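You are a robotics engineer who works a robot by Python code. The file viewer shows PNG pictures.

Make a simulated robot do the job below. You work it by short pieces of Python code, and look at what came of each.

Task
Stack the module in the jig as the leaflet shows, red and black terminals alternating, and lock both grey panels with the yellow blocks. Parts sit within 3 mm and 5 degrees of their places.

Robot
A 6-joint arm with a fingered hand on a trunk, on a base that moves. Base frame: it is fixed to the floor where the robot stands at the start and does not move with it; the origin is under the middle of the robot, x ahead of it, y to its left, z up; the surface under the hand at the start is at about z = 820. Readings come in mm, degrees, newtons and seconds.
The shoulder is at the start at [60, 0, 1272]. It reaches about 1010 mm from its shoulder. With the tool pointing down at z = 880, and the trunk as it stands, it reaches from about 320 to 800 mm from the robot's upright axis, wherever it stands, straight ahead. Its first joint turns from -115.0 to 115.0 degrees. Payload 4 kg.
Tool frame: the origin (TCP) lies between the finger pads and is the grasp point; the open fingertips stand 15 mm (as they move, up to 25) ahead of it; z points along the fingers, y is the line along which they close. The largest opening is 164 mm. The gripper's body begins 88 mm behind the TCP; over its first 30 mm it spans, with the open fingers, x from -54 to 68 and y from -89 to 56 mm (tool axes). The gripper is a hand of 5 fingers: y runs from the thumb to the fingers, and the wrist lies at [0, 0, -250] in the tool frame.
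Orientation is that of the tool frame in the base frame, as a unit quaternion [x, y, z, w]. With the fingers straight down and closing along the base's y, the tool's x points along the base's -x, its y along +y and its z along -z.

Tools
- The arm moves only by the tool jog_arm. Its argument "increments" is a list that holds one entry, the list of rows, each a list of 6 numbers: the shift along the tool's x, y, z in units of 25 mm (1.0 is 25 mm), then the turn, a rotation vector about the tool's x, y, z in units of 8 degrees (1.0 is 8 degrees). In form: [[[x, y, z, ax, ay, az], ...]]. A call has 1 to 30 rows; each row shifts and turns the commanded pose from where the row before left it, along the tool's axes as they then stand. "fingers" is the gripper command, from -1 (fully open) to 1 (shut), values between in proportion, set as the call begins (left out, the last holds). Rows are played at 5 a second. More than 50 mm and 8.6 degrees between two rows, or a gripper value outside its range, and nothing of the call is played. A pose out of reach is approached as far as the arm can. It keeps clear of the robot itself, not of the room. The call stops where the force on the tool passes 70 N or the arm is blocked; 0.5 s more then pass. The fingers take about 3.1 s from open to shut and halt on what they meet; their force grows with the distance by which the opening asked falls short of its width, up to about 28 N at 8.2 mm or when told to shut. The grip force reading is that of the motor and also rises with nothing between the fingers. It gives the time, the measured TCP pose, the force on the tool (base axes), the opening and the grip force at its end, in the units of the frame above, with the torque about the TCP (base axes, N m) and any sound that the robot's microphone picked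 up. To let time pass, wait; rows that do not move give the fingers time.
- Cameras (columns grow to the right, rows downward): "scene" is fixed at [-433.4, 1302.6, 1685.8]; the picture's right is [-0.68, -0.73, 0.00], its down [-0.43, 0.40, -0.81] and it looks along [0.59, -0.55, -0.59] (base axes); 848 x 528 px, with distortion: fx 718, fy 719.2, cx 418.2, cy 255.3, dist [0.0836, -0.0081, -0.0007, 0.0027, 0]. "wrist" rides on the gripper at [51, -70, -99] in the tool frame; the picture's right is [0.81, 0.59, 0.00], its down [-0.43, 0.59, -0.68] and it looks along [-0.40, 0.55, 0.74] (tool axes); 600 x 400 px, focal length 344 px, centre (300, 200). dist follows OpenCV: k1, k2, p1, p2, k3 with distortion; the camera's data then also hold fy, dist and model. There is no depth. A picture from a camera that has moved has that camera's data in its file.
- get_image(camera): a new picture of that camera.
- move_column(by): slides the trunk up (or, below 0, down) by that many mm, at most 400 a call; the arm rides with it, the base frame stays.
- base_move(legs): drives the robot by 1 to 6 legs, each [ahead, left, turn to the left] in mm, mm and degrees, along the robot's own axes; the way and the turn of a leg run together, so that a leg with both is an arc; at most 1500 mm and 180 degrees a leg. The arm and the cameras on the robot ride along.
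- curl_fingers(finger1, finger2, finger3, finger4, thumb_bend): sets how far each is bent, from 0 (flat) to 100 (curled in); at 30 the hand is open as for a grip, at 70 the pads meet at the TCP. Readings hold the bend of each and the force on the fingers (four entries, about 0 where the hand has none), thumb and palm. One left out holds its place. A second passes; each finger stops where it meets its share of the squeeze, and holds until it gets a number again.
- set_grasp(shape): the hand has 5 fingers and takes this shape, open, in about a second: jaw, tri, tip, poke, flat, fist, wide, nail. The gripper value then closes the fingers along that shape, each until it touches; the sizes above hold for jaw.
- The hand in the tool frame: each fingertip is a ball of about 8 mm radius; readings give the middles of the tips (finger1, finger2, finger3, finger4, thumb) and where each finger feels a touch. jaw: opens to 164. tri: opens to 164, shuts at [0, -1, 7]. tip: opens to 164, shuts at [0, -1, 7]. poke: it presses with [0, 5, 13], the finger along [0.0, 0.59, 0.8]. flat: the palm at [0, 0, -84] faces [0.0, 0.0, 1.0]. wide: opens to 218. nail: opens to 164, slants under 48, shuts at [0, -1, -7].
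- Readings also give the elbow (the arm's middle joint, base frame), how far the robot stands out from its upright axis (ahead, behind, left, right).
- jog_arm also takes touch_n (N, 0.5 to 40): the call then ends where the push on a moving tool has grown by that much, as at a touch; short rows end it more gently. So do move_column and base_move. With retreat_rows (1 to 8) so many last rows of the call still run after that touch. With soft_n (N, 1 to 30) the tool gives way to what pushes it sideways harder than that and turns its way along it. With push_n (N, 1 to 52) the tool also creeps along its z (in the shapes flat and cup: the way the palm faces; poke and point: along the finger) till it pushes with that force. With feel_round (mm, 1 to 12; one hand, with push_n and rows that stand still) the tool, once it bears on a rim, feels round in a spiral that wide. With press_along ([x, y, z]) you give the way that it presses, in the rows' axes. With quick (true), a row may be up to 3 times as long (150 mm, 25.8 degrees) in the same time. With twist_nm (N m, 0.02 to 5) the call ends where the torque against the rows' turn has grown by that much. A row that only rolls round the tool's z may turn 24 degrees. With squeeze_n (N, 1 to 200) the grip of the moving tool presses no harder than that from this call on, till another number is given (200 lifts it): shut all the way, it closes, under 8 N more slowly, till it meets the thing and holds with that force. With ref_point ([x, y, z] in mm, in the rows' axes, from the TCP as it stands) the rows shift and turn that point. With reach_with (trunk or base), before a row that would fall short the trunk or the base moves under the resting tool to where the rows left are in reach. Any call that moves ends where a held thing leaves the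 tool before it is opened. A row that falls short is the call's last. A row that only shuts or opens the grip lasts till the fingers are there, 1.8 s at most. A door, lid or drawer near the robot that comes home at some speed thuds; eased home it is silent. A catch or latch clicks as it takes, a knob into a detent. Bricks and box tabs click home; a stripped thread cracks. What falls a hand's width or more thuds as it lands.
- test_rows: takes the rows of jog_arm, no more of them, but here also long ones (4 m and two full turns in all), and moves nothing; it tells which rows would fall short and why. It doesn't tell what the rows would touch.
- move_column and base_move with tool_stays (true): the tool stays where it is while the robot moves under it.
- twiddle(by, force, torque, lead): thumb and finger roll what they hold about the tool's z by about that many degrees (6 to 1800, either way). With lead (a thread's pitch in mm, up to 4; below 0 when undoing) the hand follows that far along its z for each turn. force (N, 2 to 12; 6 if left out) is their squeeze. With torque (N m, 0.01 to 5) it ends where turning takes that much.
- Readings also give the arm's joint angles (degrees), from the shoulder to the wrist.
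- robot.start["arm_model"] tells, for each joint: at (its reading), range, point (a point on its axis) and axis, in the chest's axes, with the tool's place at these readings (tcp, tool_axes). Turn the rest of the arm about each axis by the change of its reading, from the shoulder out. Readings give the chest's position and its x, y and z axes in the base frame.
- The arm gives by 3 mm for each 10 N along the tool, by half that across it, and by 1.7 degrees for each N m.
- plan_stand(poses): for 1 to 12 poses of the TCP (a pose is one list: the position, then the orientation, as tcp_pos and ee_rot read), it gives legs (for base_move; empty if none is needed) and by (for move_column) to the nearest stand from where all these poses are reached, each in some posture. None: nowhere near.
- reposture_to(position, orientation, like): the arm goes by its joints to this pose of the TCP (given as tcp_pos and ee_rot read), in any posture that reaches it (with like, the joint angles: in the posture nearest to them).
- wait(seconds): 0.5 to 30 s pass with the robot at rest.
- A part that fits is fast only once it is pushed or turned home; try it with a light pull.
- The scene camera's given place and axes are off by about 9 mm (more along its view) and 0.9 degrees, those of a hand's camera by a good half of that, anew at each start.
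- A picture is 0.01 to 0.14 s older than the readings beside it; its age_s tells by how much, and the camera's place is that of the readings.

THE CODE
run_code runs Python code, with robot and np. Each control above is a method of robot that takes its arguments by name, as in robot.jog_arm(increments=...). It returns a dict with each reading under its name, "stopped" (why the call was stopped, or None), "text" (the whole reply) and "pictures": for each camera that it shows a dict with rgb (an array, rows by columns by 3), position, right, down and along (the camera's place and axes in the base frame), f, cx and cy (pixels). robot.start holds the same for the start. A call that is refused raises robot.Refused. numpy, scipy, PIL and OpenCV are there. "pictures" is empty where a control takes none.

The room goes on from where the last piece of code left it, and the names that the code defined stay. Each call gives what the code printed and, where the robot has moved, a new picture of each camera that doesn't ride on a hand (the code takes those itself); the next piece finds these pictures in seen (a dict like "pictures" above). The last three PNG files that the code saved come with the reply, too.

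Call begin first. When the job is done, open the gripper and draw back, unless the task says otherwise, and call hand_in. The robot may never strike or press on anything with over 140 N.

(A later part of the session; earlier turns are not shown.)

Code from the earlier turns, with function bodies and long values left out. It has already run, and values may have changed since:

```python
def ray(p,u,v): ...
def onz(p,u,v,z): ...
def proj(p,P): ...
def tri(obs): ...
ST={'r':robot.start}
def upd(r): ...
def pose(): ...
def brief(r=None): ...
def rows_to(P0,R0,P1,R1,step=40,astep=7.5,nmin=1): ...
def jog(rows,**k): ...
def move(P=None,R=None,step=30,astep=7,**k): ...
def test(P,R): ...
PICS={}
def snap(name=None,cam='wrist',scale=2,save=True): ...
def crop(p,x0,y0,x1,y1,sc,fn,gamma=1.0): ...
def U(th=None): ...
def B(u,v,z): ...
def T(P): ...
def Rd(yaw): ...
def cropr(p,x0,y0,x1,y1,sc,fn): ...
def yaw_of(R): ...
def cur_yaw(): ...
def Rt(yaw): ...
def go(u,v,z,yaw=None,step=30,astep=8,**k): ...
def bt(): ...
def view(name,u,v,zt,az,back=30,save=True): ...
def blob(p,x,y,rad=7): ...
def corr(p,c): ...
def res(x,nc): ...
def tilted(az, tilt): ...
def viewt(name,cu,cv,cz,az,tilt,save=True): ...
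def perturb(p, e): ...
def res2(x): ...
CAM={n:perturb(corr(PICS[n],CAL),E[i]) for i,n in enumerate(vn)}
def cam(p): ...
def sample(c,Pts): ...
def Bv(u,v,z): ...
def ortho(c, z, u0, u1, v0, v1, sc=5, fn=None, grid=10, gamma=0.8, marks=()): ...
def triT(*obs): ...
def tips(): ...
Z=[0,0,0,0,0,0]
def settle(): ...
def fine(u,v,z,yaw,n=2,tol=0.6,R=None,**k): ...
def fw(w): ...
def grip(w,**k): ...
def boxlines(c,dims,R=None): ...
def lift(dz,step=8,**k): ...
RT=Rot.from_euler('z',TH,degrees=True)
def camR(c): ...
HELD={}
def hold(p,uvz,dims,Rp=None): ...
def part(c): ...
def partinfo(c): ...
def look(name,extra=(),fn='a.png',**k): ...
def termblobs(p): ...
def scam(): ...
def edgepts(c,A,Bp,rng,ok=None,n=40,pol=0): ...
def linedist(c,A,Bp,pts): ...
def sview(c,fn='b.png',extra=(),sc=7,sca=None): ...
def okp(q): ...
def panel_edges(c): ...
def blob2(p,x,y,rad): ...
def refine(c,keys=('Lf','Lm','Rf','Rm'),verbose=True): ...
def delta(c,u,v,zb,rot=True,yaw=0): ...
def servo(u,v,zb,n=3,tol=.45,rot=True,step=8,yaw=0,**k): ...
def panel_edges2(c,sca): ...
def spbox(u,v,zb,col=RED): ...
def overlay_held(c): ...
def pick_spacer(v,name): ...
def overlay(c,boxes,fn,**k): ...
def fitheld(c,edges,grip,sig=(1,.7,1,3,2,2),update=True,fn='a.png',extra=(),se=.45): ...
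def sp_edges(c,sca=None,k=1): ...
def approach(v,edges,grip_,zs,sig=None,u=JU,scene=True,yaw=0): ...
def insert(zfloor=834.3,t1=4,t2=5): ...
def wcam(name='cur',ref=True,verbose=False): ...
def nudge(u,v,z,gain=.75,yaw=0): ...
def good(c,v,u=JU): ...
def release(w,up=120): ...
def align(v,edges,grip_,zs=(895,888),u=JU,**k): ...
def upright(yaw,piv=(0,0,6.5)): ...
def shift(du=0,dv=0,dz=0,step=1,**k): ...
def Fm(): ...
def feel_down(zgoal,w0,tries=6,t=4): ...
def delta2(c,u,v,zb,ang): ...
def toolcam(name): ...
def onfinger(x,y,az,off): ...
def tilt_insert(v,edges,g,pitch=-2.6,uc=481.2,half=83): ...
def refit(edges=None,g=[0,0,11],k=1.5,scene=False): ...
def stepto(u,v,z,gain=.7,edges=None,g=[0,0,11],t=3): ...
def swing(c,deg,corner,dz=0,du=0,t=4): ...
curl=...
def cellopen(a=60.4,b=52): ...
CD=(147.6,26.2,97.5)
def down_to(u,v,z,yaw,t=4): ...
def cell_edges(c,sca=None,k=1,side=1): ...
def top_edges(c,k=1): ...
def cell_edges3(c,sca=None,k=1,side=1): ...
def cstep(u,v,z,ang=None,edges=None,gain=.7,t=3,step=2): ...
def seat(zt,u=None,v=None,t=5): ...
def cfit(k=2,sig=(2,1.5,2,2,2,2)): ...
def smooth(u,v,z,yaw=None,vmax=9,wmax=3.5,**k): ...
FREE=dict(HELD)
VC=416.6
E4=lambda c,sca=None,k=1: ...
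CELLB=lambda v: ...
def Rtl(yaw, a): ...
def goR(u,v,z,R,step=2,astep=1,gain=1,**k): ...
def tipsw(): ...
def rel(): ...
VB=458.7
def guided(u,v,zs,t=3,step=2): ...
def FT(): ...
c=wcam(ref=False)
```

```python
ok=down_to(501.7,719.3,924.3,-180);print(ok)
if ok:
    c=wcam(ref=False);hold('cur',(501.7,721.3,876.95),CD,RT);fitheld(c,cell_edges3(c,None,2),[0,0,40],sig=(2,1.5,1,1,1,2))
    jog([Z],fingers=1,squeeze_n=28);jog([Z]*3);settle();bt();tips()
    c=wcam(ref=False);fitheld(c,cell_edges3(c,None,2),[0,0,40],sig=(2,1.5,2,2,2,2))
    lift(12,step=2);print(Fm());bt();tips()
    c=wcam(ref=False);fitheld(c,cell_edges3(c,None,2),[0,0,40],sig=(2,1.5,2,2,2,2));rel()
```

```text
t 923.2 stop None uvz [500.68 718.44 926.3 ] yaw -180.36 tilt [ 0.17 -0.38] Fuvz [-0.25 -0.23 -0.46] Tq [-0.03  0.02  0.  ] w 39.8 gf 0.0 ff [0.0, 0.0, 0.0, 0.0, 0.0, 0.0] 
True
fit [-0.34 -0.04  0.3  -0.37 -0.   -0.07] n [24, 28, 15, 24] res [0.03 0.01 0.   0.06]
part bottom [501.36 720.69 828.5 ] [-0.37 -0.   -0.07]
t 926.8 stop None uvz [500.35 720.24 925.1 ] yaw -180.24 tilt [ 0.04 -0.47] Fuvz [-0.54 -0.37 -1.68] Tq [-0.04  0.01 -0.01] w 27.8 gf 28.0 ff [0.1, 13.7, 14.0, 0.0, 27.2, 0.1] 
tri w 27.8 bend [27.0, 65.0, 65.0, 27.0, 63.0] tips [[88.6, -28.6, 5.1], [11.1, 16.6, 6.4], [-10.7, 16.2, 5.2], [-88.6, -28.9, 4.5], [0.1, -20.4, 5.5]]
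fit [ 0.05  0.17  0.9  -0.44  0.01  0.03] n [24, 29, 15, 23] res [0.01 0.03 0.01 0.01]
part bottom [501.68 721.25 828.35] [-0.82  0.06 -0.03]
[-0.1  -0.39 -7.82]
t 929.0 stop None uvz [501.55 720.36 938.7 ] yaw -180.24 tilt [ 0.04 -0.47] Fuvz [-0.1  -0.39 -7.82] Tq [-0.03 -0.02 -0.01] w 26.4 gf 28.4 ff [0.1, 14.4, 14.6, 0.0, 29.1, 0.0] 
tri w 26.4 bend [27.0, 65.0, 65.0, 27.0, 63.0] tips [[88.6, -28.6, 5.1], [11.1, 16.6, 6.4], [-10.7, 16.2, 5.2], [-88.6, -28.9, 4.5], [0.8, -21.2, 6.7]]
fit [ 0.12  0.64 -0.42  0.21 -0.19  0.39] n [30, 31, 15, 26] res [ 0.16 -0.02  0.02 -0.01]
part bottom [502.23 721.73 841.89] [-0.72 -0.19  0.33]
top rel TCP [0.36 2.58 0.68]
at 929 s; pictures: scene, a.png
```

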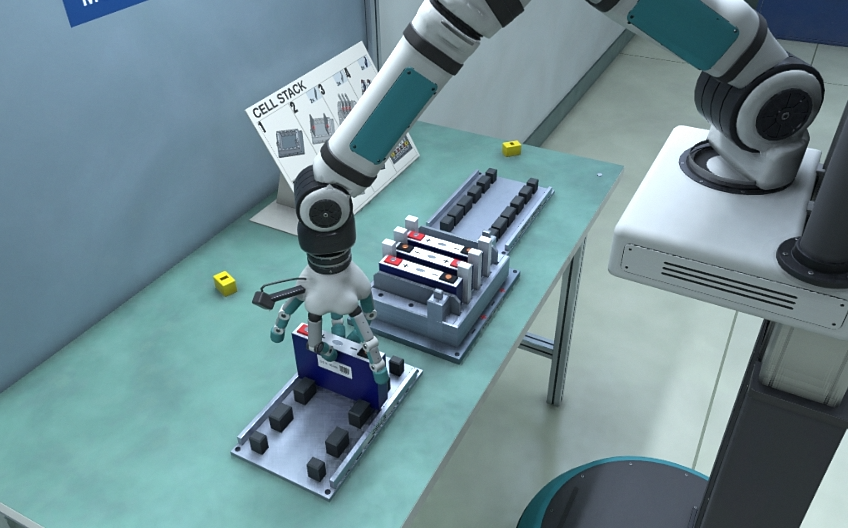

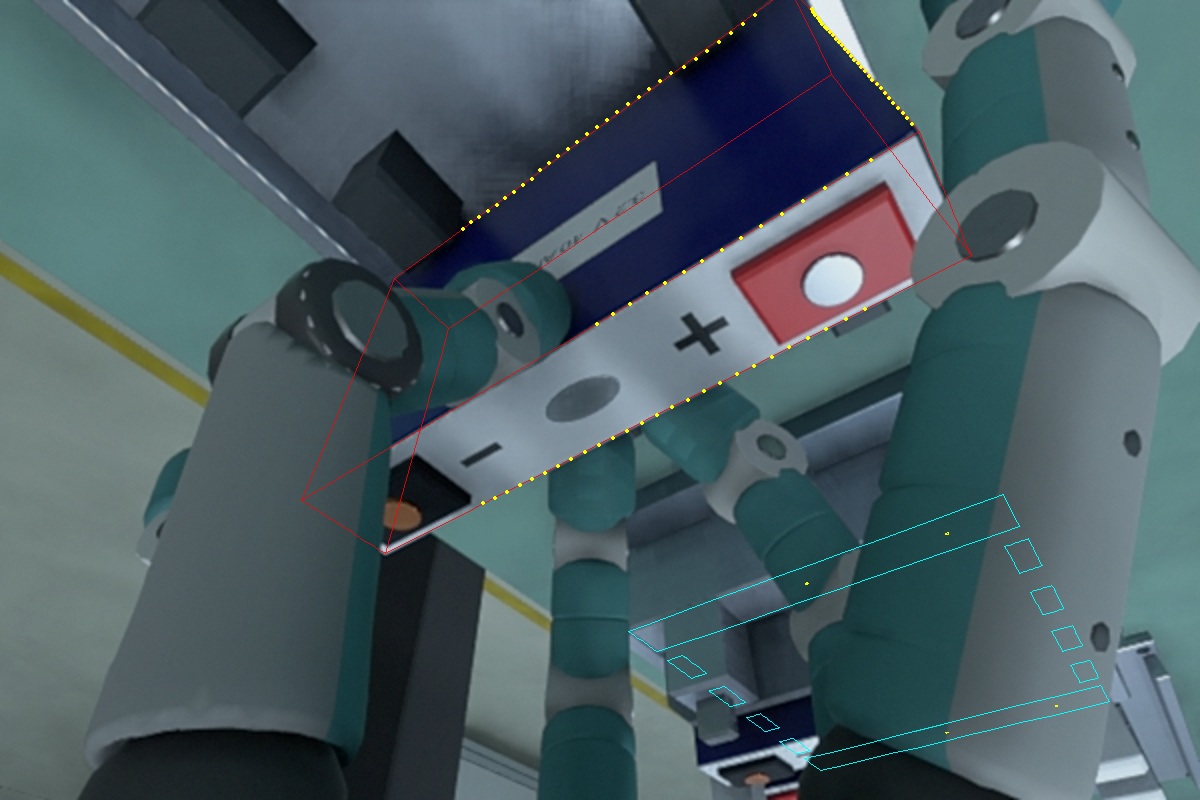

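```python
VD=374.65
def c3(k=2,ref=False):
    c=wcam(ref=ref);fitheld(c,cell_edges3(c,None,k),[0,0,40],sig=(2,1.5,2,2,2,2));return c
smooth(501.5,720.3,1072,vmax=12);settle();bt();c3();rel()
smooth(490,660,1072,0,wmax=4.5);settle();bt();c3();rel()
smooth(481,VD+2,1066,vmax=14);settle();bt();c3(ref=True);rel();FREE.update(HELD)
```

```text
t 934.2 stop None uvz [ 500.64  717.71 1069.6 ] yaw -180.24 tilt [ 0.04 -0.47] Fuvz [ 0.38 -0.08 -7.53] Tq [0.01 0.01 0.02] w 27.0 gf 27.4 ff [0.0, 14.0, 15.0, 0.0, 29.2, 0.0] 
fit [ 0.04  0.35 -0.14 -0.21  0.08 -0.08] n [31, 31, 15, 21] res [0.   0.01 0.08 0.07]
part bottom [500.91 720.15 973.  ] [-0.86 -0.02  0.2 ]
top rel TCP [0.23 3.9  0.89]
t 948.0 stop None uvz [ 488.42  661.63 1071.5 ] yaw -0.11 tilt [0.25 0.77] Fuvz [-0.11  0.22 -7.84] Tq [ 0.03  0.01 -0.01] w 27.0 gf 28.2 ff [0.1, 14.4, 15.6, 0.0, 29.9, 0.0] 
fit [-0.05  0.26 -0.32  0.69  0.59 -0.03] n [31, 30, 15, 25] res [ 0.01 -0.01 -0.01  0.04]
part bottom [489.03 659.02 974.57] [ 0.54 -0.82  0.28]
top rel TCP [-0.77 -3.53  0.55]
t 955.5 stop None uvz [ 482.75  375.81 1065.  ] yaw -0.11 tilt [0.25 0.77] Fuvz [-0.16  0.25 -7.45] Tq [0.03 0.01 0.01] w 26.7 gf 28.0 ff [0.0, 14.8, 15.1, 0.0, 30.0, 0.1] 
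fit [-0.13  0.02 -0.11  0.08 -0.27 -0.18] n [31, 30, 15, 25] res [ 0.08 -0.    0.01  0.07]
part bottom [483.5  372.74 967.35] [ 0.37 -0.5   0.17]
top rel TCP [-0.53 -4.13 -0.15]
at 956 s; pictures: scene, a.png
```

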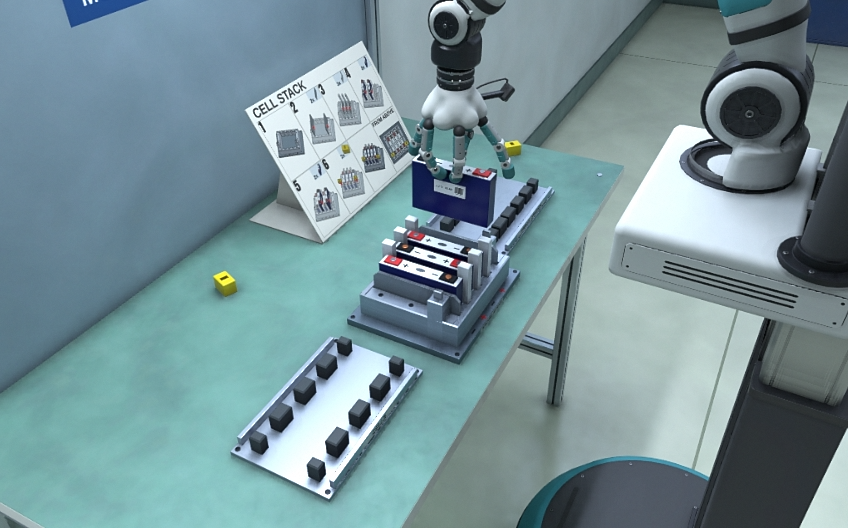

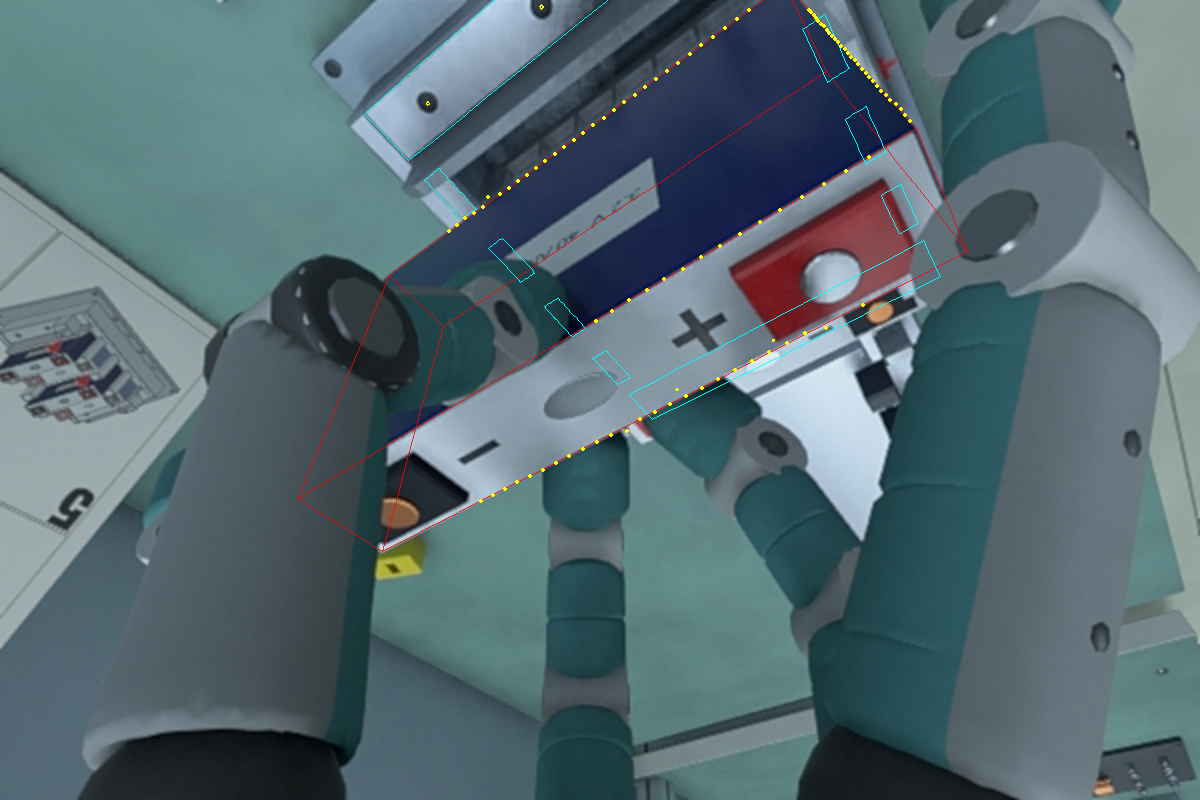

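```python
s,c=cstep(481,VD-1.5,958,ang=(0,0,0),gain=1);bt()
for z,dv in ((942,-1.2),(925,-.2),(918,0)):
    s,c=cstep(480.8,VD+dv,z)
    bt()
    if s: break
```

```text
F [ 0.19  0.07 -7.46]  fit [ 0.01 -0.02  0.04  0.03  0.06  0.03] n [31, 30, 15, 26] res [ 0.   -0.01 -0.02  0.06]
part bottom [481.56 373.77 959.16] [ 0.23 -0.01  0.19]
t 957.4 stop None uvz [ 481.76  377.52 1055.8 ] yaw -0.00 tilt [-0.28  0.4 ] Fuvz [ 0.19  0.07 -7.46] Tq [ 0.01 -0.   -0.01] w 26.7 gf 27.3 ff [0.1, 14.8, 14.9, 0.0, 29.6, 0.0] 
F [-0.26  0.28 -7.73]  fit [-0.04  0.09  0.18  0.04 -0.1   0.08] n [26, 30, 15, 26] res [ 0.04 -0.   -0.02  0.08]
part bottom [479.91 372.87 941.39] [ 0.15 -0.    0.32]
t 960.2 stop None uvz [ 480.22  375.51 1038.5 ] yaw -0.00 tilt [-0.28  0.4 ] Fuvz [-0.26  0.28 -7.73] Tq [ 0.05 -0.05  0.02] w 26.7 gf 27.3 ff [0.1, 14.8, 14.8, 0.0, 29.6, 0.1] 
F [ 0.22  0.12 -8.  ]  fit [ 0.01 -0.12 -0.08  0.08  0.13  0.12] n [31, 30, 15, 24] res [ 0.14 -0.03 -0.01 -0.03]
part bottom [481.88 373.56 926.2 ] [ 0.11 -0.16  0.35]
t 963.0 stop None uvz [ 482.    377.02 1022.9 ] yaw -0.00 tilt [-0.28  0.4 ] Fuvz [ 0.22  0.12 -8.  ] Tq [ 0.03 -0.02 -0.01] w 26.7 gf 28.0 ff [0.0, 14.8, 14.9, 0.0, 29.6, 0.1] 
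F [ 0.11  0.32 -7.47]  fit [-0.03 -0.03  0.01 -0.07 -0.1   0.  ] n [30, 27, 15, 23] res [-0.02 -0.02 -0.01  0.  ]
part bottom [481.13 374.92 916.91] [0.35 0.07 0.17]
t 964.8 stop None uvz [ 480.44  378.93 1013.7 ] yaw -0.00 tilt [-0.28  0.4 ] Fuvz [ 0.11  0.32 -7.47] Tq [ 0.    0.   -0.02] w 26.9 gf 27.9 ff [0.0, 15.2, 14.7, 0.1, 29.8, 0.0]
at 965 s; pictures: scene, a.png
```

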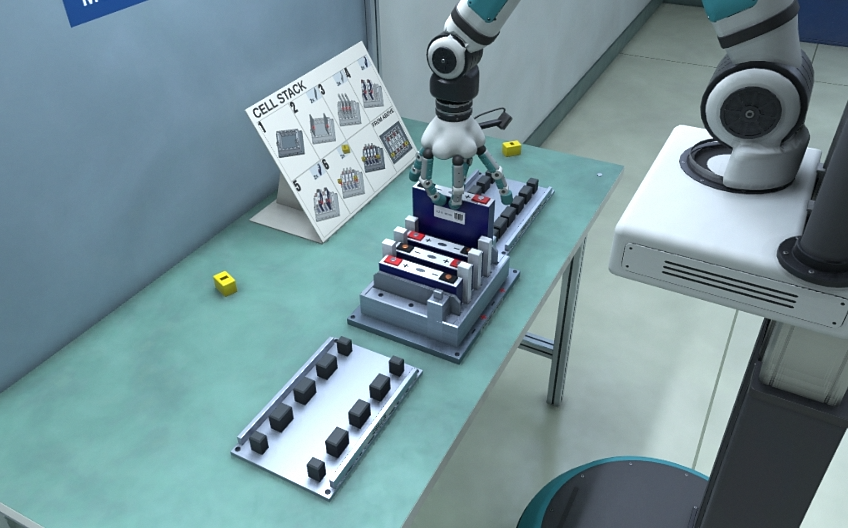

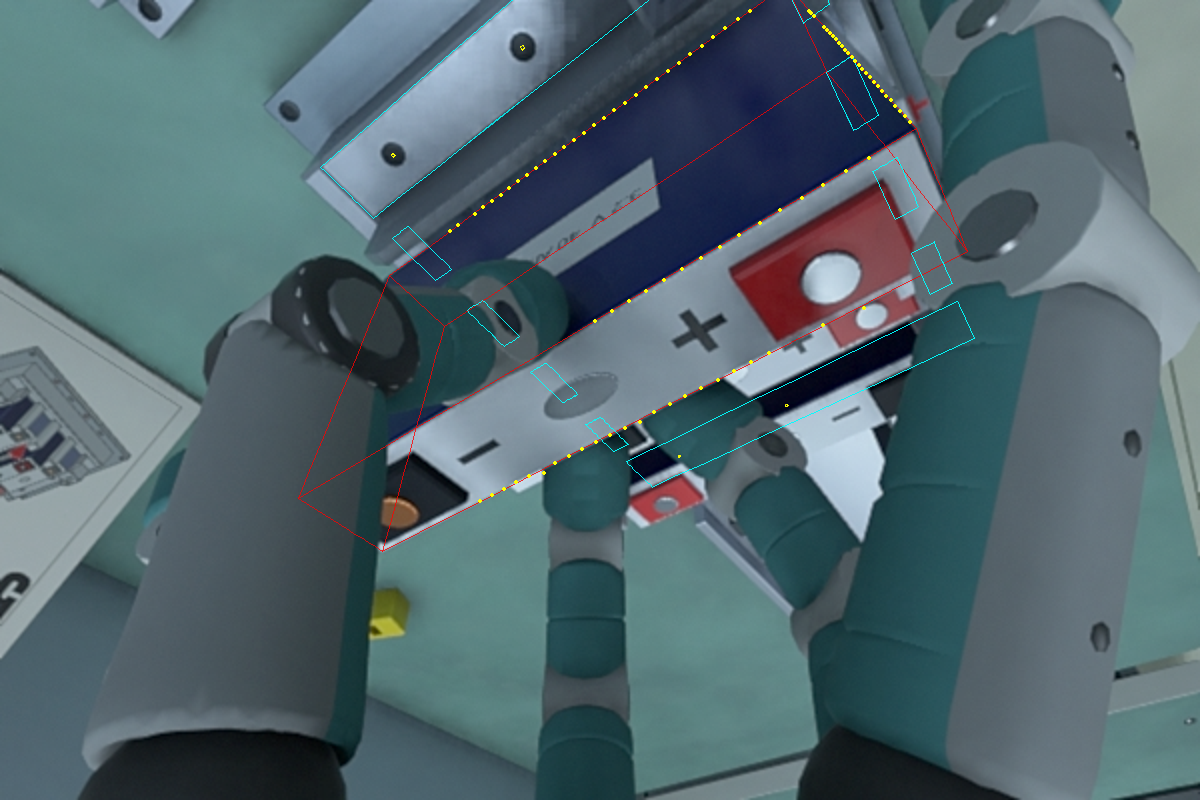

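```python
for z in (907,895,884):
    s,c=cstep(480.6,VD+.2,z,step=1.5)
    bt()
    if s: break
```

```text
F [ 0.01  0.1  -7.5 ]  fit [ 0.05 -0.15 -0.12 -0.47 -0.1  -0.1 ] n [31, 27, 15, 24] res [-0.01 -0.02  0.01 -0.01]
part bottom [480.27 375.19 908.09] [0.62 0.06 0.04]
t 967.2 stop None uvz [ 480.68  377.15 1005.4 ] yaw -0.00 tilt [-0.28  0.4 ] Fuvz [ 0.01  0.1  -7.5 ] Tq [-0.03 -0.01  0.03] w 26.9 gf 28.0 ff [0.0, 15.3, 14.7, 0.1, 29.9, 0.0] 
F [-0.05  0.16 -7.72]  fit [-0.17  0.55  0.71  1.03  0.28 -0.11] n [26, 29, 15, 26] res [-0.02 -0.01 -0.2   0.31]
part bottom [481.77 372.76 895.39] [-0.82 -0.3  -0.02]
t 969.8 stop None uvz [480.43 377.98 991.9 ] yaw -0.00 tilt [-0.28  0.4 ] Fuvz [-0.05  0.16 -7.72] Tq [ 0.04  0.02 -0.01] w 26.9 gf 27.9 ff [0.0, 15.3, 14.6, 0.0, 29.9, 0.1] 
F [ 0.   -0.73 -7.45]  fit [ 0.06 -0.16 -0.14 -0.27 -0.2  -0.05] n [28, 28, 15, 26] res [ 0.1  -0.   -0.01 -0.02]
part bottom [479.35 376.73 883.62] [0.41 0.22 0.13]
t 972.4 stop None uvz [479.53 379.03 981.5 ] yaw -0.00 tilt [-0.28  0.4 ] Fuvz [ 0.   -0.73 -7.45] Tq [-0.06 -0.01  0.01] w 26.9 gf 27.9 ff [0.1, 15.0, 14.5, 0.1, 30.6, 0.1]
at 972 s; pictures: scene, a.png
```

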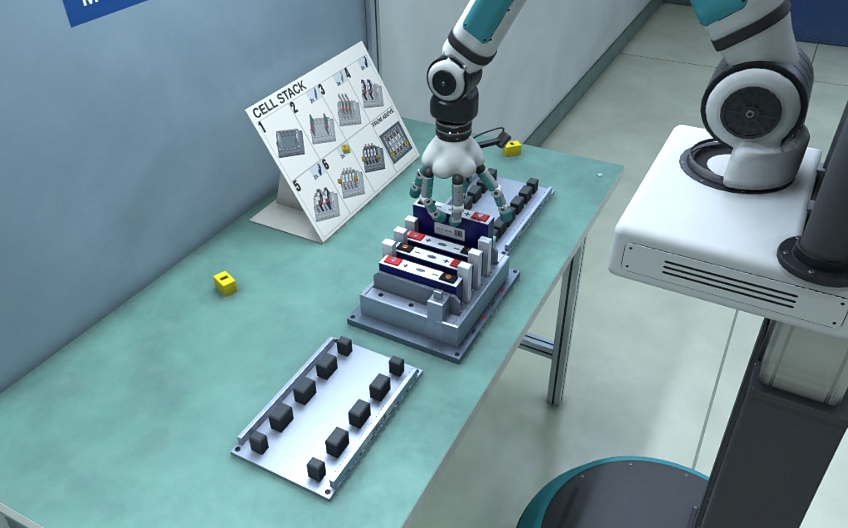

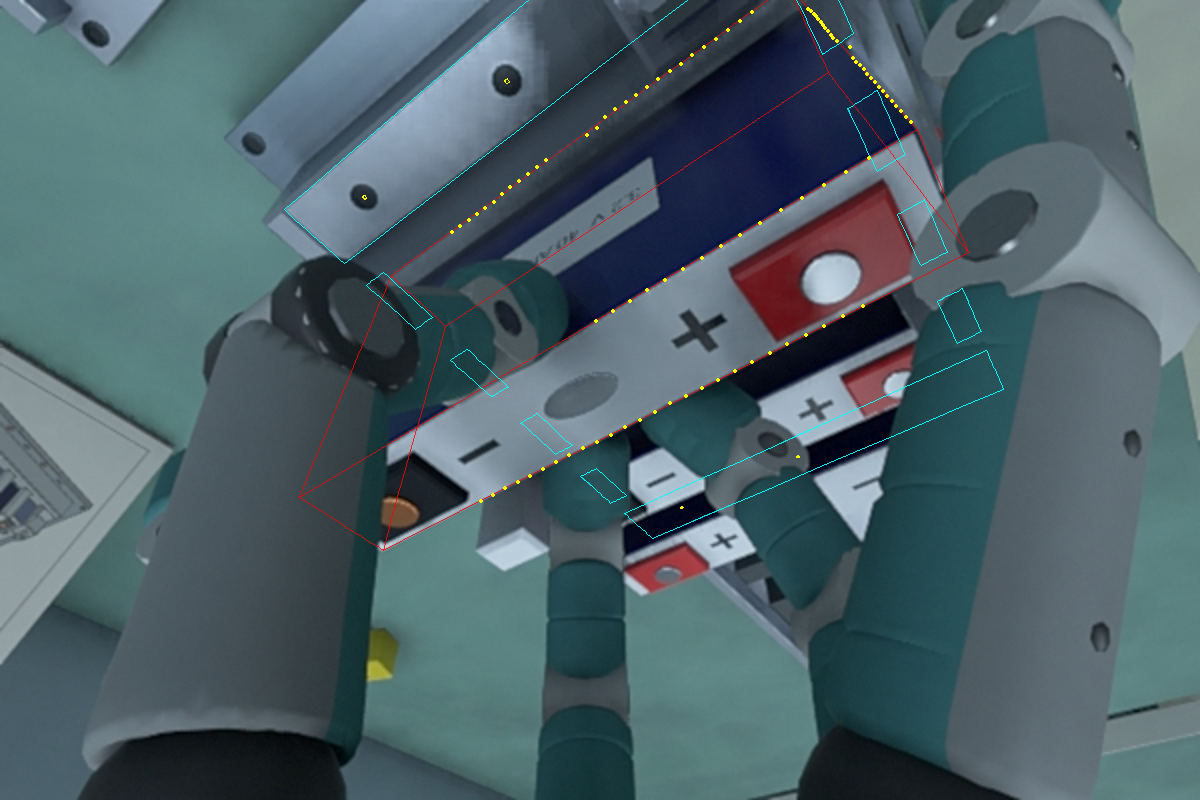

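```python
for z in (979,977,975,973,971,967):
    Pn=T(pose()[0]); r=shift((480.5-Pn[0])*.7,(377.8-Pn[1])*.5,z-Pn[2],step=.7,touch_n=4); F=Fm(); bt()
    if r['stopped'] or F[2]>-4.5: print('touch');break
else:
    guided(480.5,377.7,(955,945,940))
    tipsw()
```

```text
t 974.0 stop None uvz [481.3  378.95 979.7 ] yaw -0.11 tilt [-0.28  0.4 ] Fuvz [ 0.03 -0.28 -7.95] Tq [-0.01 -0.02 -0.02] w 27.0 gf 28.0 ff [0.1, 15.3, 15.0, 0.1, 30.7, 0.1] 
t 975.9 stop None uvz [479.58 378.27 975.9 ] yaw -0.00 tilt [-0.28  0.4 ] Fuvz [ 0.32  0.09 -7.54] Tq [ 0.03 -0.    0.  ] w 27.0 gf 27.8 ff [0.0, 15.3, 15.2, 0.0, 30.5, 0.1] 
t 977.3 stop None uvz [481.32 378.41 974.7 ] yaw -0.00 tilt [-0.28  0.4 ] Fuvz [-0.45 -0.19 -7.7 ] Tq [ 0.03 -0.    0.03] w 27.0 gf 28.0 ff [0.0, 15.4, 15.2, 0.0, 30.5, 0.0] 
t 978.9 stop None uvz [481.48 377.94 973.2 ] yaw -0.00 tilt [-0.28  0.4 ] Fuvz [ 0.35 -0.12 -7.44] Tq [ 0.04  0.01 -0.01] w 27.0 gf 28.0 ff [0.1, 15.3, 15.3, 0.1, 30.5, 0.1] 
t 980.5 stop None uvz [479.14 378.53 970.2 ] yaw -0.00 tilt [-0.28  0.4 ] Fuvz [-0.13 -0.21 -7.39] Tq [ 0.02 -0.01 -0.01] w 27.0 gf 28.1 ff [0.1, 15.3, 15.2, 0.1, 30.5, 0.1] 
t 982.3 stop None uvz [480.62 377.28 967.9 ] yaw -0.00 tilt [-0.28  0.4 ] Fuvz [-0.27  0.22 -7.44] Tq [0.02 0.   0.02] w 27.0 gf 28.0 ff [0.0, 15.4, 15.1, 0.1, 30.5, 0.0] 
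t 984.6 stop None uvz [480.47 378.07 957.1 ] yaw -0.00 tilt [-0.28  0.4 ] Fuvz [-0.41 -0.03 -7.67] Tq [ 0.03  0.02 -0.01] w 27.0 gf 28.5 ff [0.0, 15.3, 15.2, 0.0, 30.3, 0.0] 
t 986.8 stop None uvz [480.47 378.71 943.8 ] yaw -0.00 tilt [-0.28  0.4 ] Fuvz [ 0.34 -0.19 -7.94] Tq [0.03 0.02 0.01] w 27.0 gf 27.9 ff [0.1, 15.3, 15.3, 0.0, 30.5, 0.0] 
t 988.0 stop None uvz [480.36 376.84 938.4 ] yaw -0.00 tilt [-0.28  0.4 ] Fuvz [-0.16  0.27 -7.19] Tq [ 0.03 -0.    0.02] w 27.0 gf 28.6 ff [0.0, 15.4, 15.2, 0.1, 30.5, 0.1] 
[[391.7, 348.3, 933.5], [492.3, 392.2, 932.2], [568.9, 348.0, 933.3], [479.5, 355.7, 931.6]]
at 988 s; pictures: scene
```

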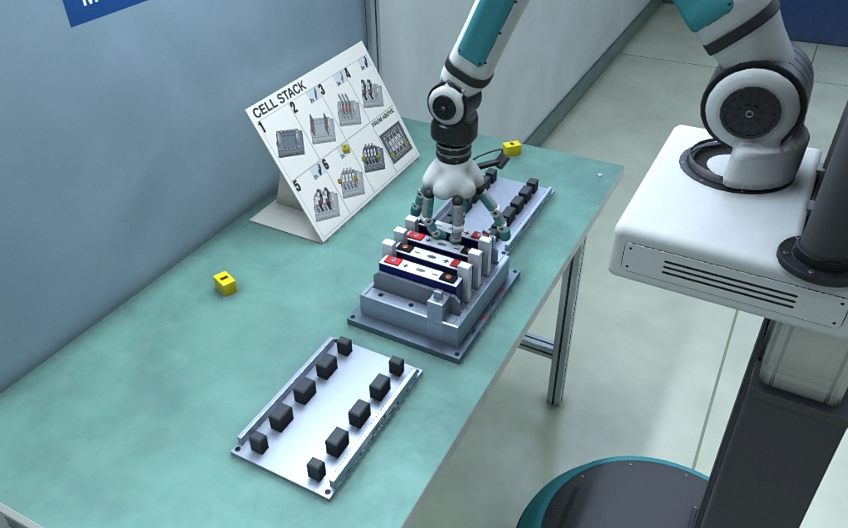

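```python
for i in range(4):
    r=shift(0,0,-3,step=.75,touch_n=3);F=Fm();bt()
    if r['stopped'] or F[2]>-5.5: print('touch');break
tipsw();tips()
```

```text
t 989.7 stop None uvz [480.64 376.74 936.8 ] yaw -0.11 tilt [-0.15  0.49] Fuvz [ 0.21 -0.37 -5.77] Tq [ 0.1  -0.05  0.  ] w 26.9 gf 27.9 ff [0.0, 15.6, 16.5, 0.1, 29.9, 0.1] 
t 991.2 stop None uvz [480.67 376.84 936.7 ] yaw -0.00 tilt [-0.26  0.51] Fuvz [-0.13 -1.17 -6.26] Tq [0.06 0.02 0.02] w 26.9 gf 28.7 ff [0.1, 15.9, 16.8, 0.1, 30.2, 0.0] 
touch
[[392.1, 348.3, 931.8], [492.6, 392.2, 930.6], [569.3, 348.0, 931.5], [479.8, 355.7, 929.8]]
tri w 26.9 bend [27.0, 65.0, 65.0, 27.0, 63.0] tips [[88.6, -28.6, 5.1], [12.3, 14.9, 6.2], [-12.0, 15.3, 6.2], [-88.6, -28.9, 4.5], [0.8, -21.2, 6.7]]
at 991 s; pictures: scene
```

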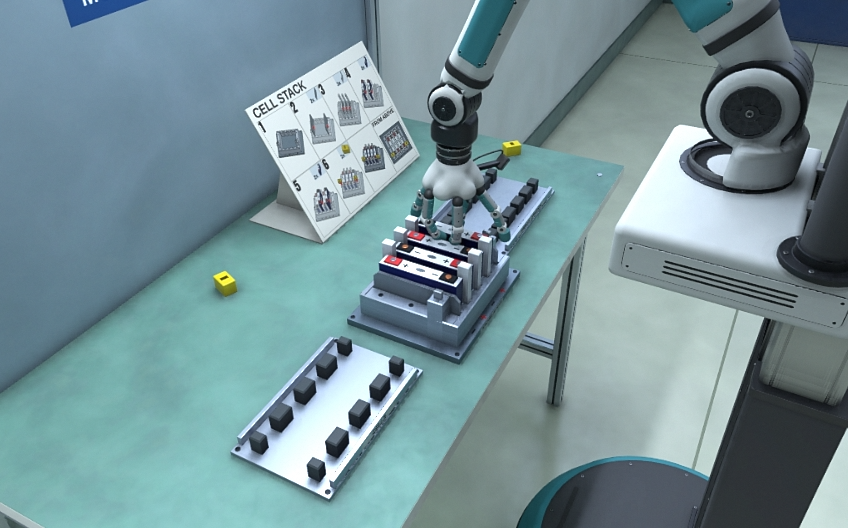

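```python
for sq in (8,5,3.5,2.5,1.5):
    jog([Z]*3,squeeze_n=sq);F=Fm();bt()
    if F[2]>-4.5: break
tips()
```

```text
t 992.8 stop None uvz [480.74 376.71 936.8 ] yaw -0.11 tilt [-0.26  0.51] Fuvz [-0.3  -2.06 -6.  ] Tq [0.04 0.02 0.  ] w 27.1 gf 8.5 ff [0.1, 5.2, 7.0, 0.0, 9.8, 0.0] 
t 994.3 stop None uvz [480.74 376.71 937.3 ] yaw -0.00 tilt [-0.26  0.51] Fuvz [ 0.15 -1.72 -4.83] Tq [ 0.07 -0.    0.04] w 26.1 gf 5.3 ff [0.0, 3.5, 4.6, 0.1, 5.6, 0.0] 
t 995.9 stop None uvz [479.63 377.2  937.8 ] yaw -0.11 tilt [-0.28  0.4 ] Fuvz [-0.06 -1.82 -2.43] Tq [-0.02 -0.02 -0.03] w 27.0 gf 3.6 ff [0.0, 2.7, 3.7, 0.1, 3.8, 0.0] 
tri w 27.0 bend [19.0, 64.0, 64.0, 19.0, 63.0] tips [[99.5, -32.2, 0.6], [13.1, 17.0, 6.4], [-13.1, 17.0, 7.2], [-99.1, -32.2, -0.1], [0.2, -22.0, 7.2]]
at 996 s; pictures: scene
```

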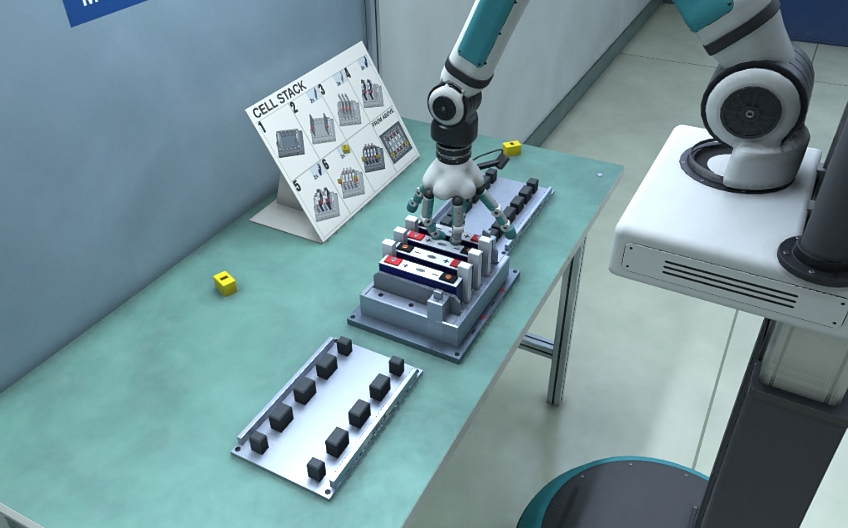

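```python
for sq in (2.2,1):
    jog([Z]*3,squeeze_n=sq);F=Fm();bt()
tips();snap('cur')
```

```text
t 997.3 stop None uvz [479.63 377.2  938.2 ] yaw -0.00 tilt [-0.28  0.4 ] Fuvz [-0.2  -1.81 -1.03] Tq [-0.   -0.03  0.02] w 27.8 gf 2.2 ff [0.0, 1.2, 1.8, 0.0, 2.8, 0.0] 
t 998.9 stop None uvz [480.54 376.14 938.4 ] yaw -0.00 tilt [-0.28  0.4 ] Fuvz [-0.25 -1.55 -0.11] Tq [ 0.06 -0.    0.01] w 26.6 gf 0.6 ff [0.0, 1.5, 1.6, 0.0, 1.6, 0.0] 
tri w 26.6 bend [9.0, 63.0, 63.0, 9.0, 63.0] tips [[108.0, -36.1, -7.6], [13.0, 16.7, 7.2], [-13.1, 17.0, 7.2], [-108.9, -35.5, -7.0], [0.2, -22.0, 7.2]]
at 999 s; pictures: scene, cur.png
```

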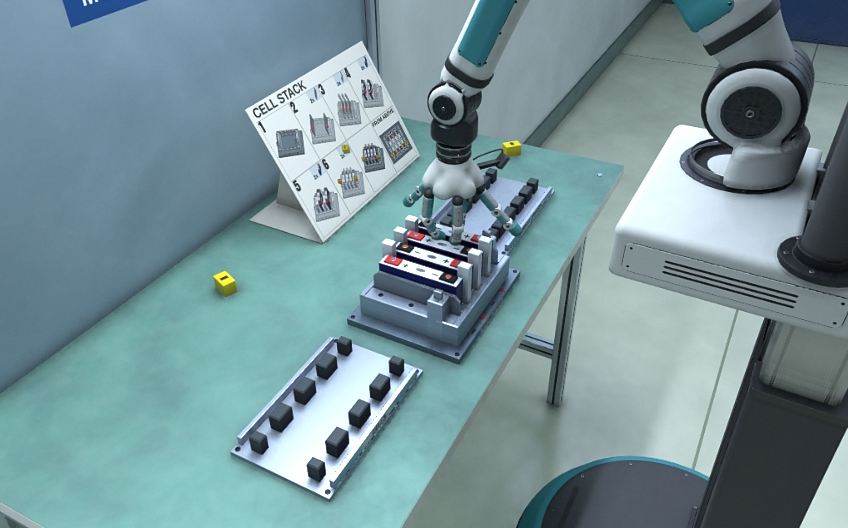

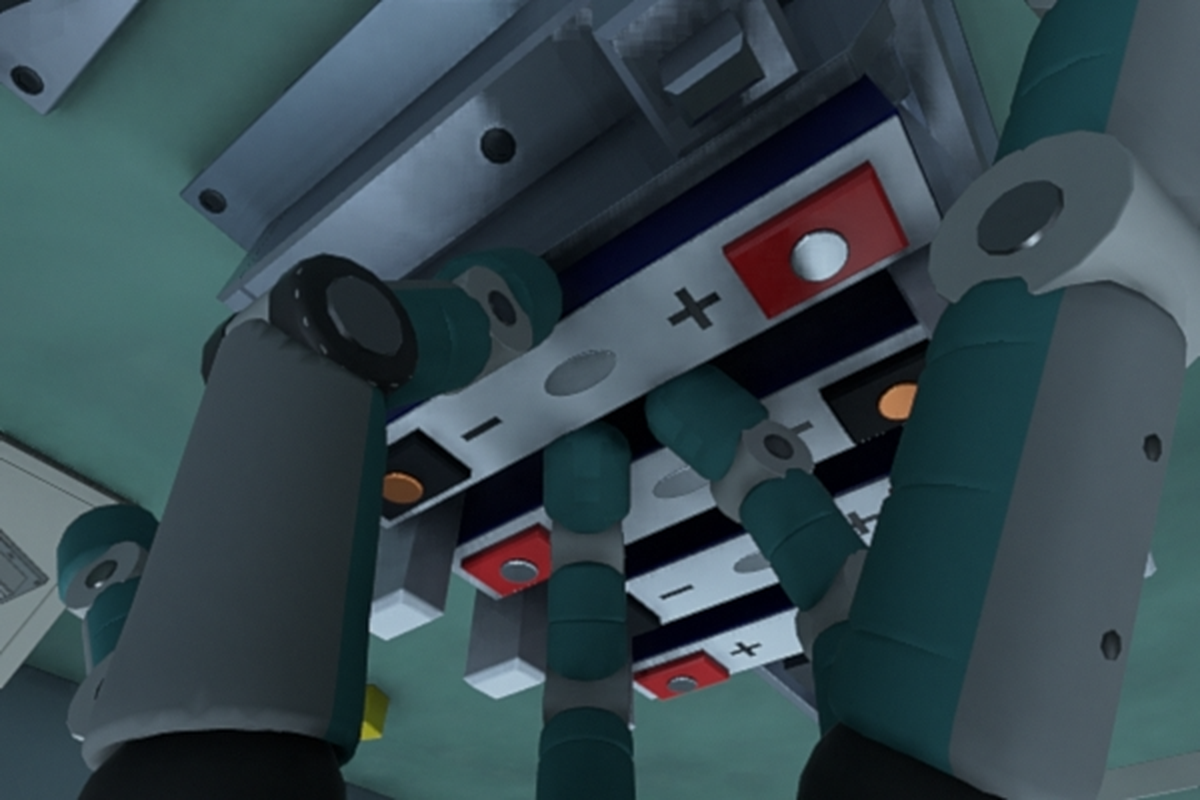

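```python
lift(4,step=2);grip(35,squeeze_n=28);bt()
r=lift(24,step=4,touch_n=4);print(r['stopped']);lift(50,step=10);settle();bt()
upd(robot.set_grasp(shape='wide'));
for nm,(u,v,z,az) in dict(pr1=(428,340,1005,90),pr2=(428,340,1005,0)).items():
    view(nm,u,v,z,az);CAM[nm]=refine(cam(PICS[nm]),verbose=True)
```

```text
t 1002.7 stop None uvz [480.48 375.95 942.9 ] yaw -0.00 tilt [-0.28  0.4 ] Fuvz [-0.34 -2.41  0.64] Tq [-0.02  0.01  0.  ] w 35.4 gf 0.0 ff [0.0, 1.3, 1.1, 0.0, 0.0, 0.1] 
None
t 1006.4 stop None uvz [ 480.97  378.01 1015.6 ] yaw -0.00 tilt [-0.28  0.4 ] Fuvz [ 0.03 -0.31 -0.26] Tq [ 0.01 -0.    0.01] w 35.5 gf 0.1 ff [0.1, 0.1, 0.1, 0.0, 0.0, 0.0] 
t 1009.6 stop None uvz [ 426.65  308.08 1004.7 ] yaw 35.87 tilt [0.08 0.24] Fuvz [-0.15 -0.04  0.27] Tq [ 0.03  0.01 -0.04] w 216.8 gf 0.0 ff [0.0, 0.0, 0.0, 0.0, 0.1, 0.0] 
  hole Rf [ 0.39 -0.01  0.  ]
t 1012.9 stop None uvz [ 399.89  339.72 1005.5 ] yaw -53.91 tilt [-0.07 -0.09] Fuvz [ 0.45 -0.09  0.33] Tq [-0.02 -0.03  0.01] w 216.8 gf 0.1 ff [0.0, 0.0, 0.0, 0.0, 0.0, 0.0] 
  hole Rf [ 0.62 -0.97  0.  ]
  hole Rm [ 0.72 -0.99  0.  ]
at 1013 s; pictures: scene, pr1.png, pr2.png
```

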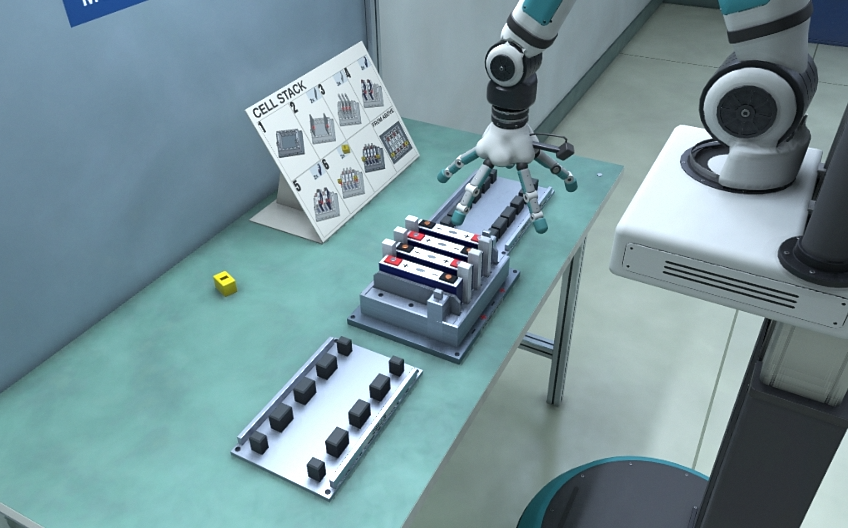

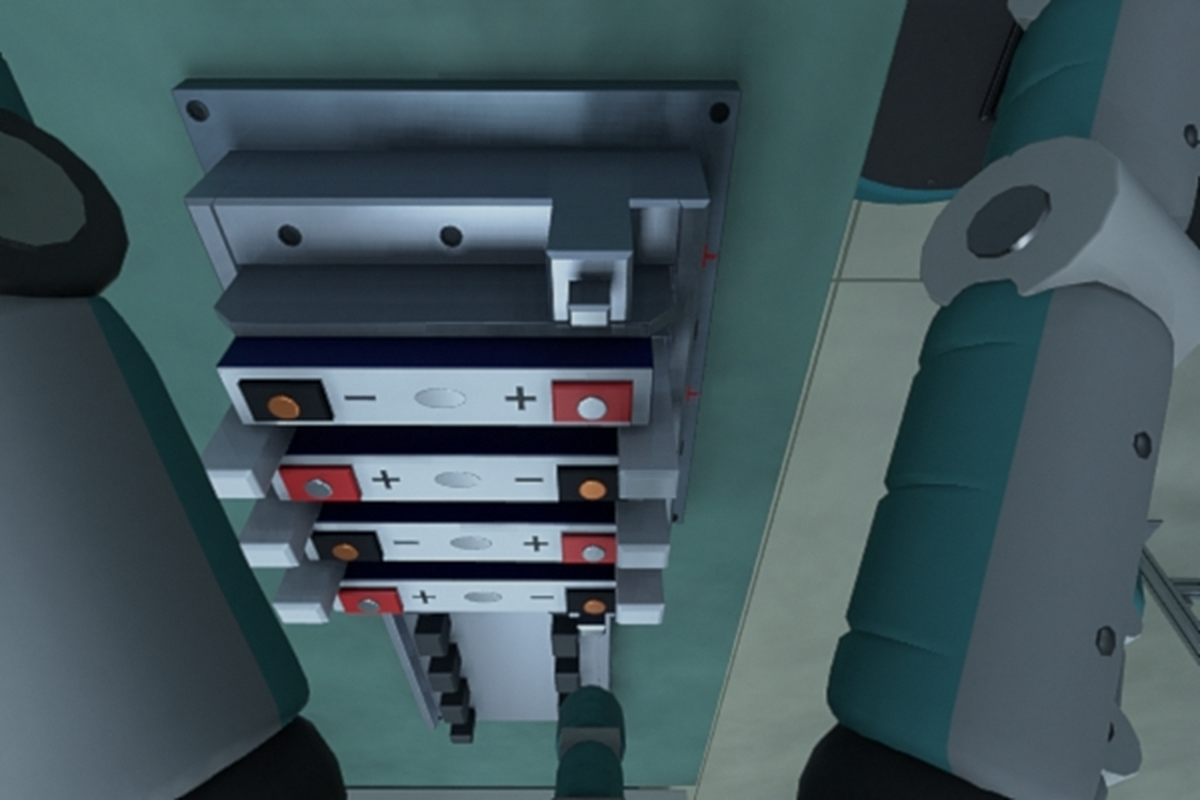

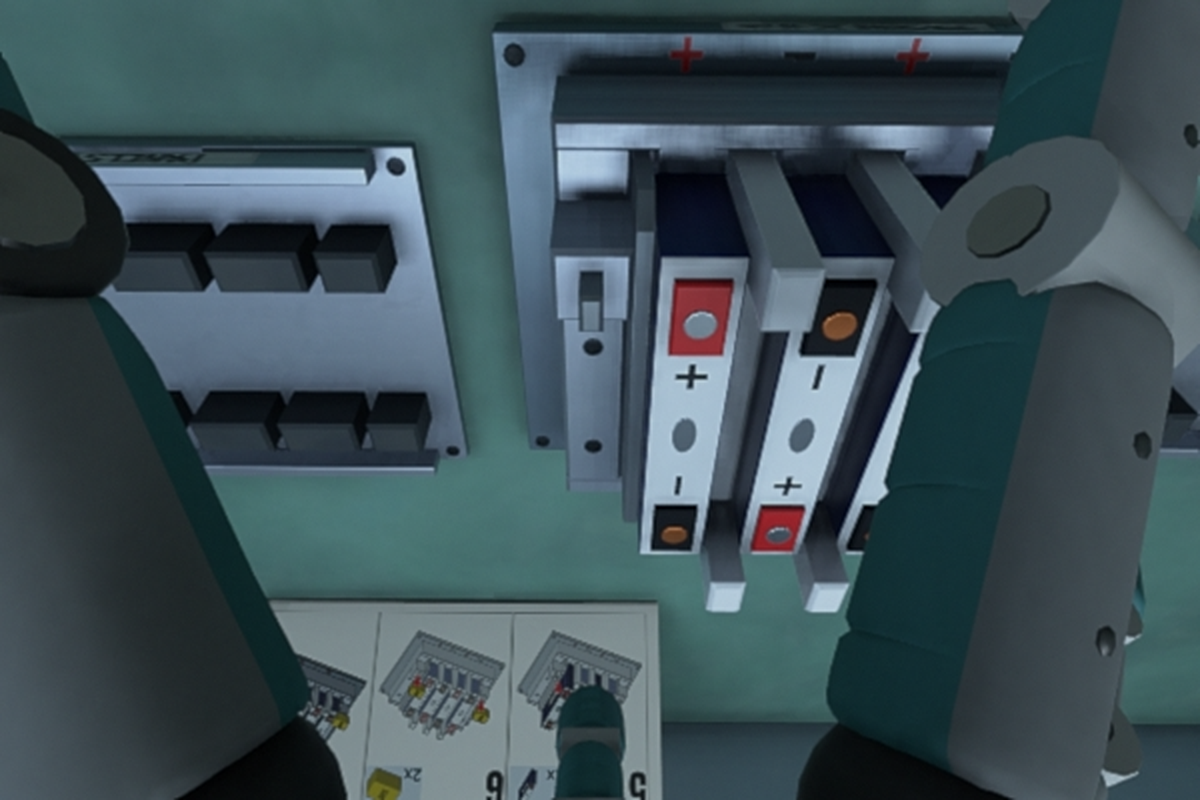

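```python
crop(PICS['pr1'],265,110,325,175,14,'a.png',gamma=.7)
crop(PICS['pr2'],268,110,338,175,14,'b.png',gamma=.7)
```

```text
at 1013 s; pictures: a.png, b.png
```

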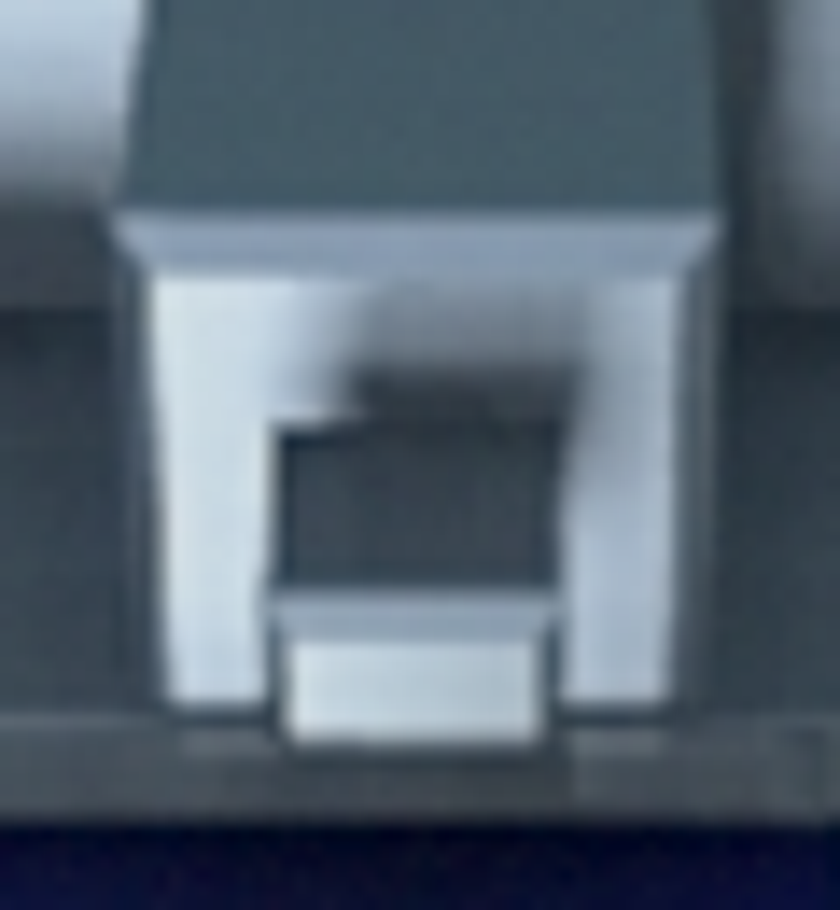

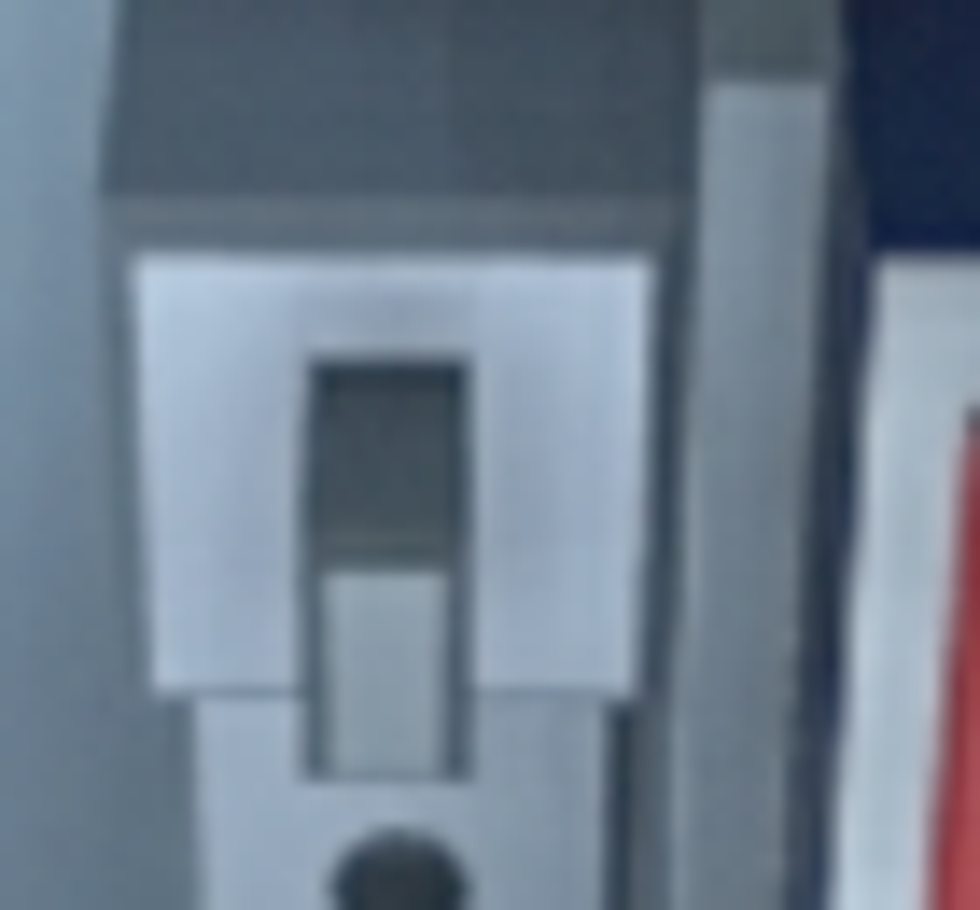

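```python
def p1(X,Y): return ('pr1',2*(265+X/14),2*(110+Y/14))
def p2(X,Y): return ('pr2',2*(268+X/14),2*(110+Y/14))
for n,a,b in [('peg -u-v',(540,640),(322,570)),('peg -u+v',(540,742),(448,570)),('peg +u-v',(288,640),(328,775)),('peg +u+v',(290,742),(445,775)),
  ('tw -u-v',(680,277),(130,257)),('tw -u+v',(668,703),(655,257)),('tw +u-v',(148,277),(155,692)),('tw +u+v',(168,703),(637,692)),('pegbase -u-v',(565,425),(310,357)),('peg sh -u-v',(562,590),(300,530)),('tw sh',(722,212),(98,200))]:
    print(n,*triT(p1(*a),p2(*b)))
for nm,(u,v,z,az) in dict(pl2=(428,535,1005,0),pl1=(428,535,1005,-90)).items():
    view(nm,u,v,z,az);CAM[nm]=refine(cam(PICS[nm]),verbose=True)
```

```text
peg -u-v [422.88 337.05 930.4 ] [0.08 0.08]
peg -u+v [422.82 342.66 930.44] [0.07 0.07]
peg +u-v [434.22 337.18 930.31] [0.08 0.08]
peg +u+v [434.19 342.65 930.44] [0.02 0.02]
tw -u-v [416.46 327.92 914.45] [0.08 0.08]
tw -u+v [416.34 352.11 914.3 ] [0.11 0.11]
tw +u-v [441.02 328.19 914.23] [0.08 0.08]
tw +u+v [441.   352.17 914.21] [0.06 0.06]
pegbase -u-v [421.71 336.09 914.32] [0.17 0.17]
peg sh -u-v [422.01 335.93 928.31] [0.24 0.24]
tw sh [414.7  326.2  911.95] [0.35 0.35]
t 1015.2 stop None uvz [ 395.72  535.86 1004.3 ] yaw -54.06 tilt [0.07 0.09] Fuvz [-0.28 -0.05 -0.05] Tq [0.01 0.03 0.03] w 216.8 gf 0.1 ff [0.0, 0.0, 0.1, 0.0, 0.0, 0.0] 
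  hole Lf [-1.35  1.1   0.  ]
  hole Lm [-1.21  1.08  0.  ]
t 1018.5 stop None uvz [ 429.87  564.71 1006.  ] yaw -144.13 tilt [ 0.16 -0.32] Fuvz [-0.12 -0.21  0.11] Tq [-0.01 -0.01  0.  ] w 216.8 gf 0.0 ff [0.0, 0.0, 0.1, 0.0, 0.0, 0.0] 
  hole Lf [-0.03  0.17  0.  ]
at 1018 s; pictures: scene, pl2.png, pl1.png
```

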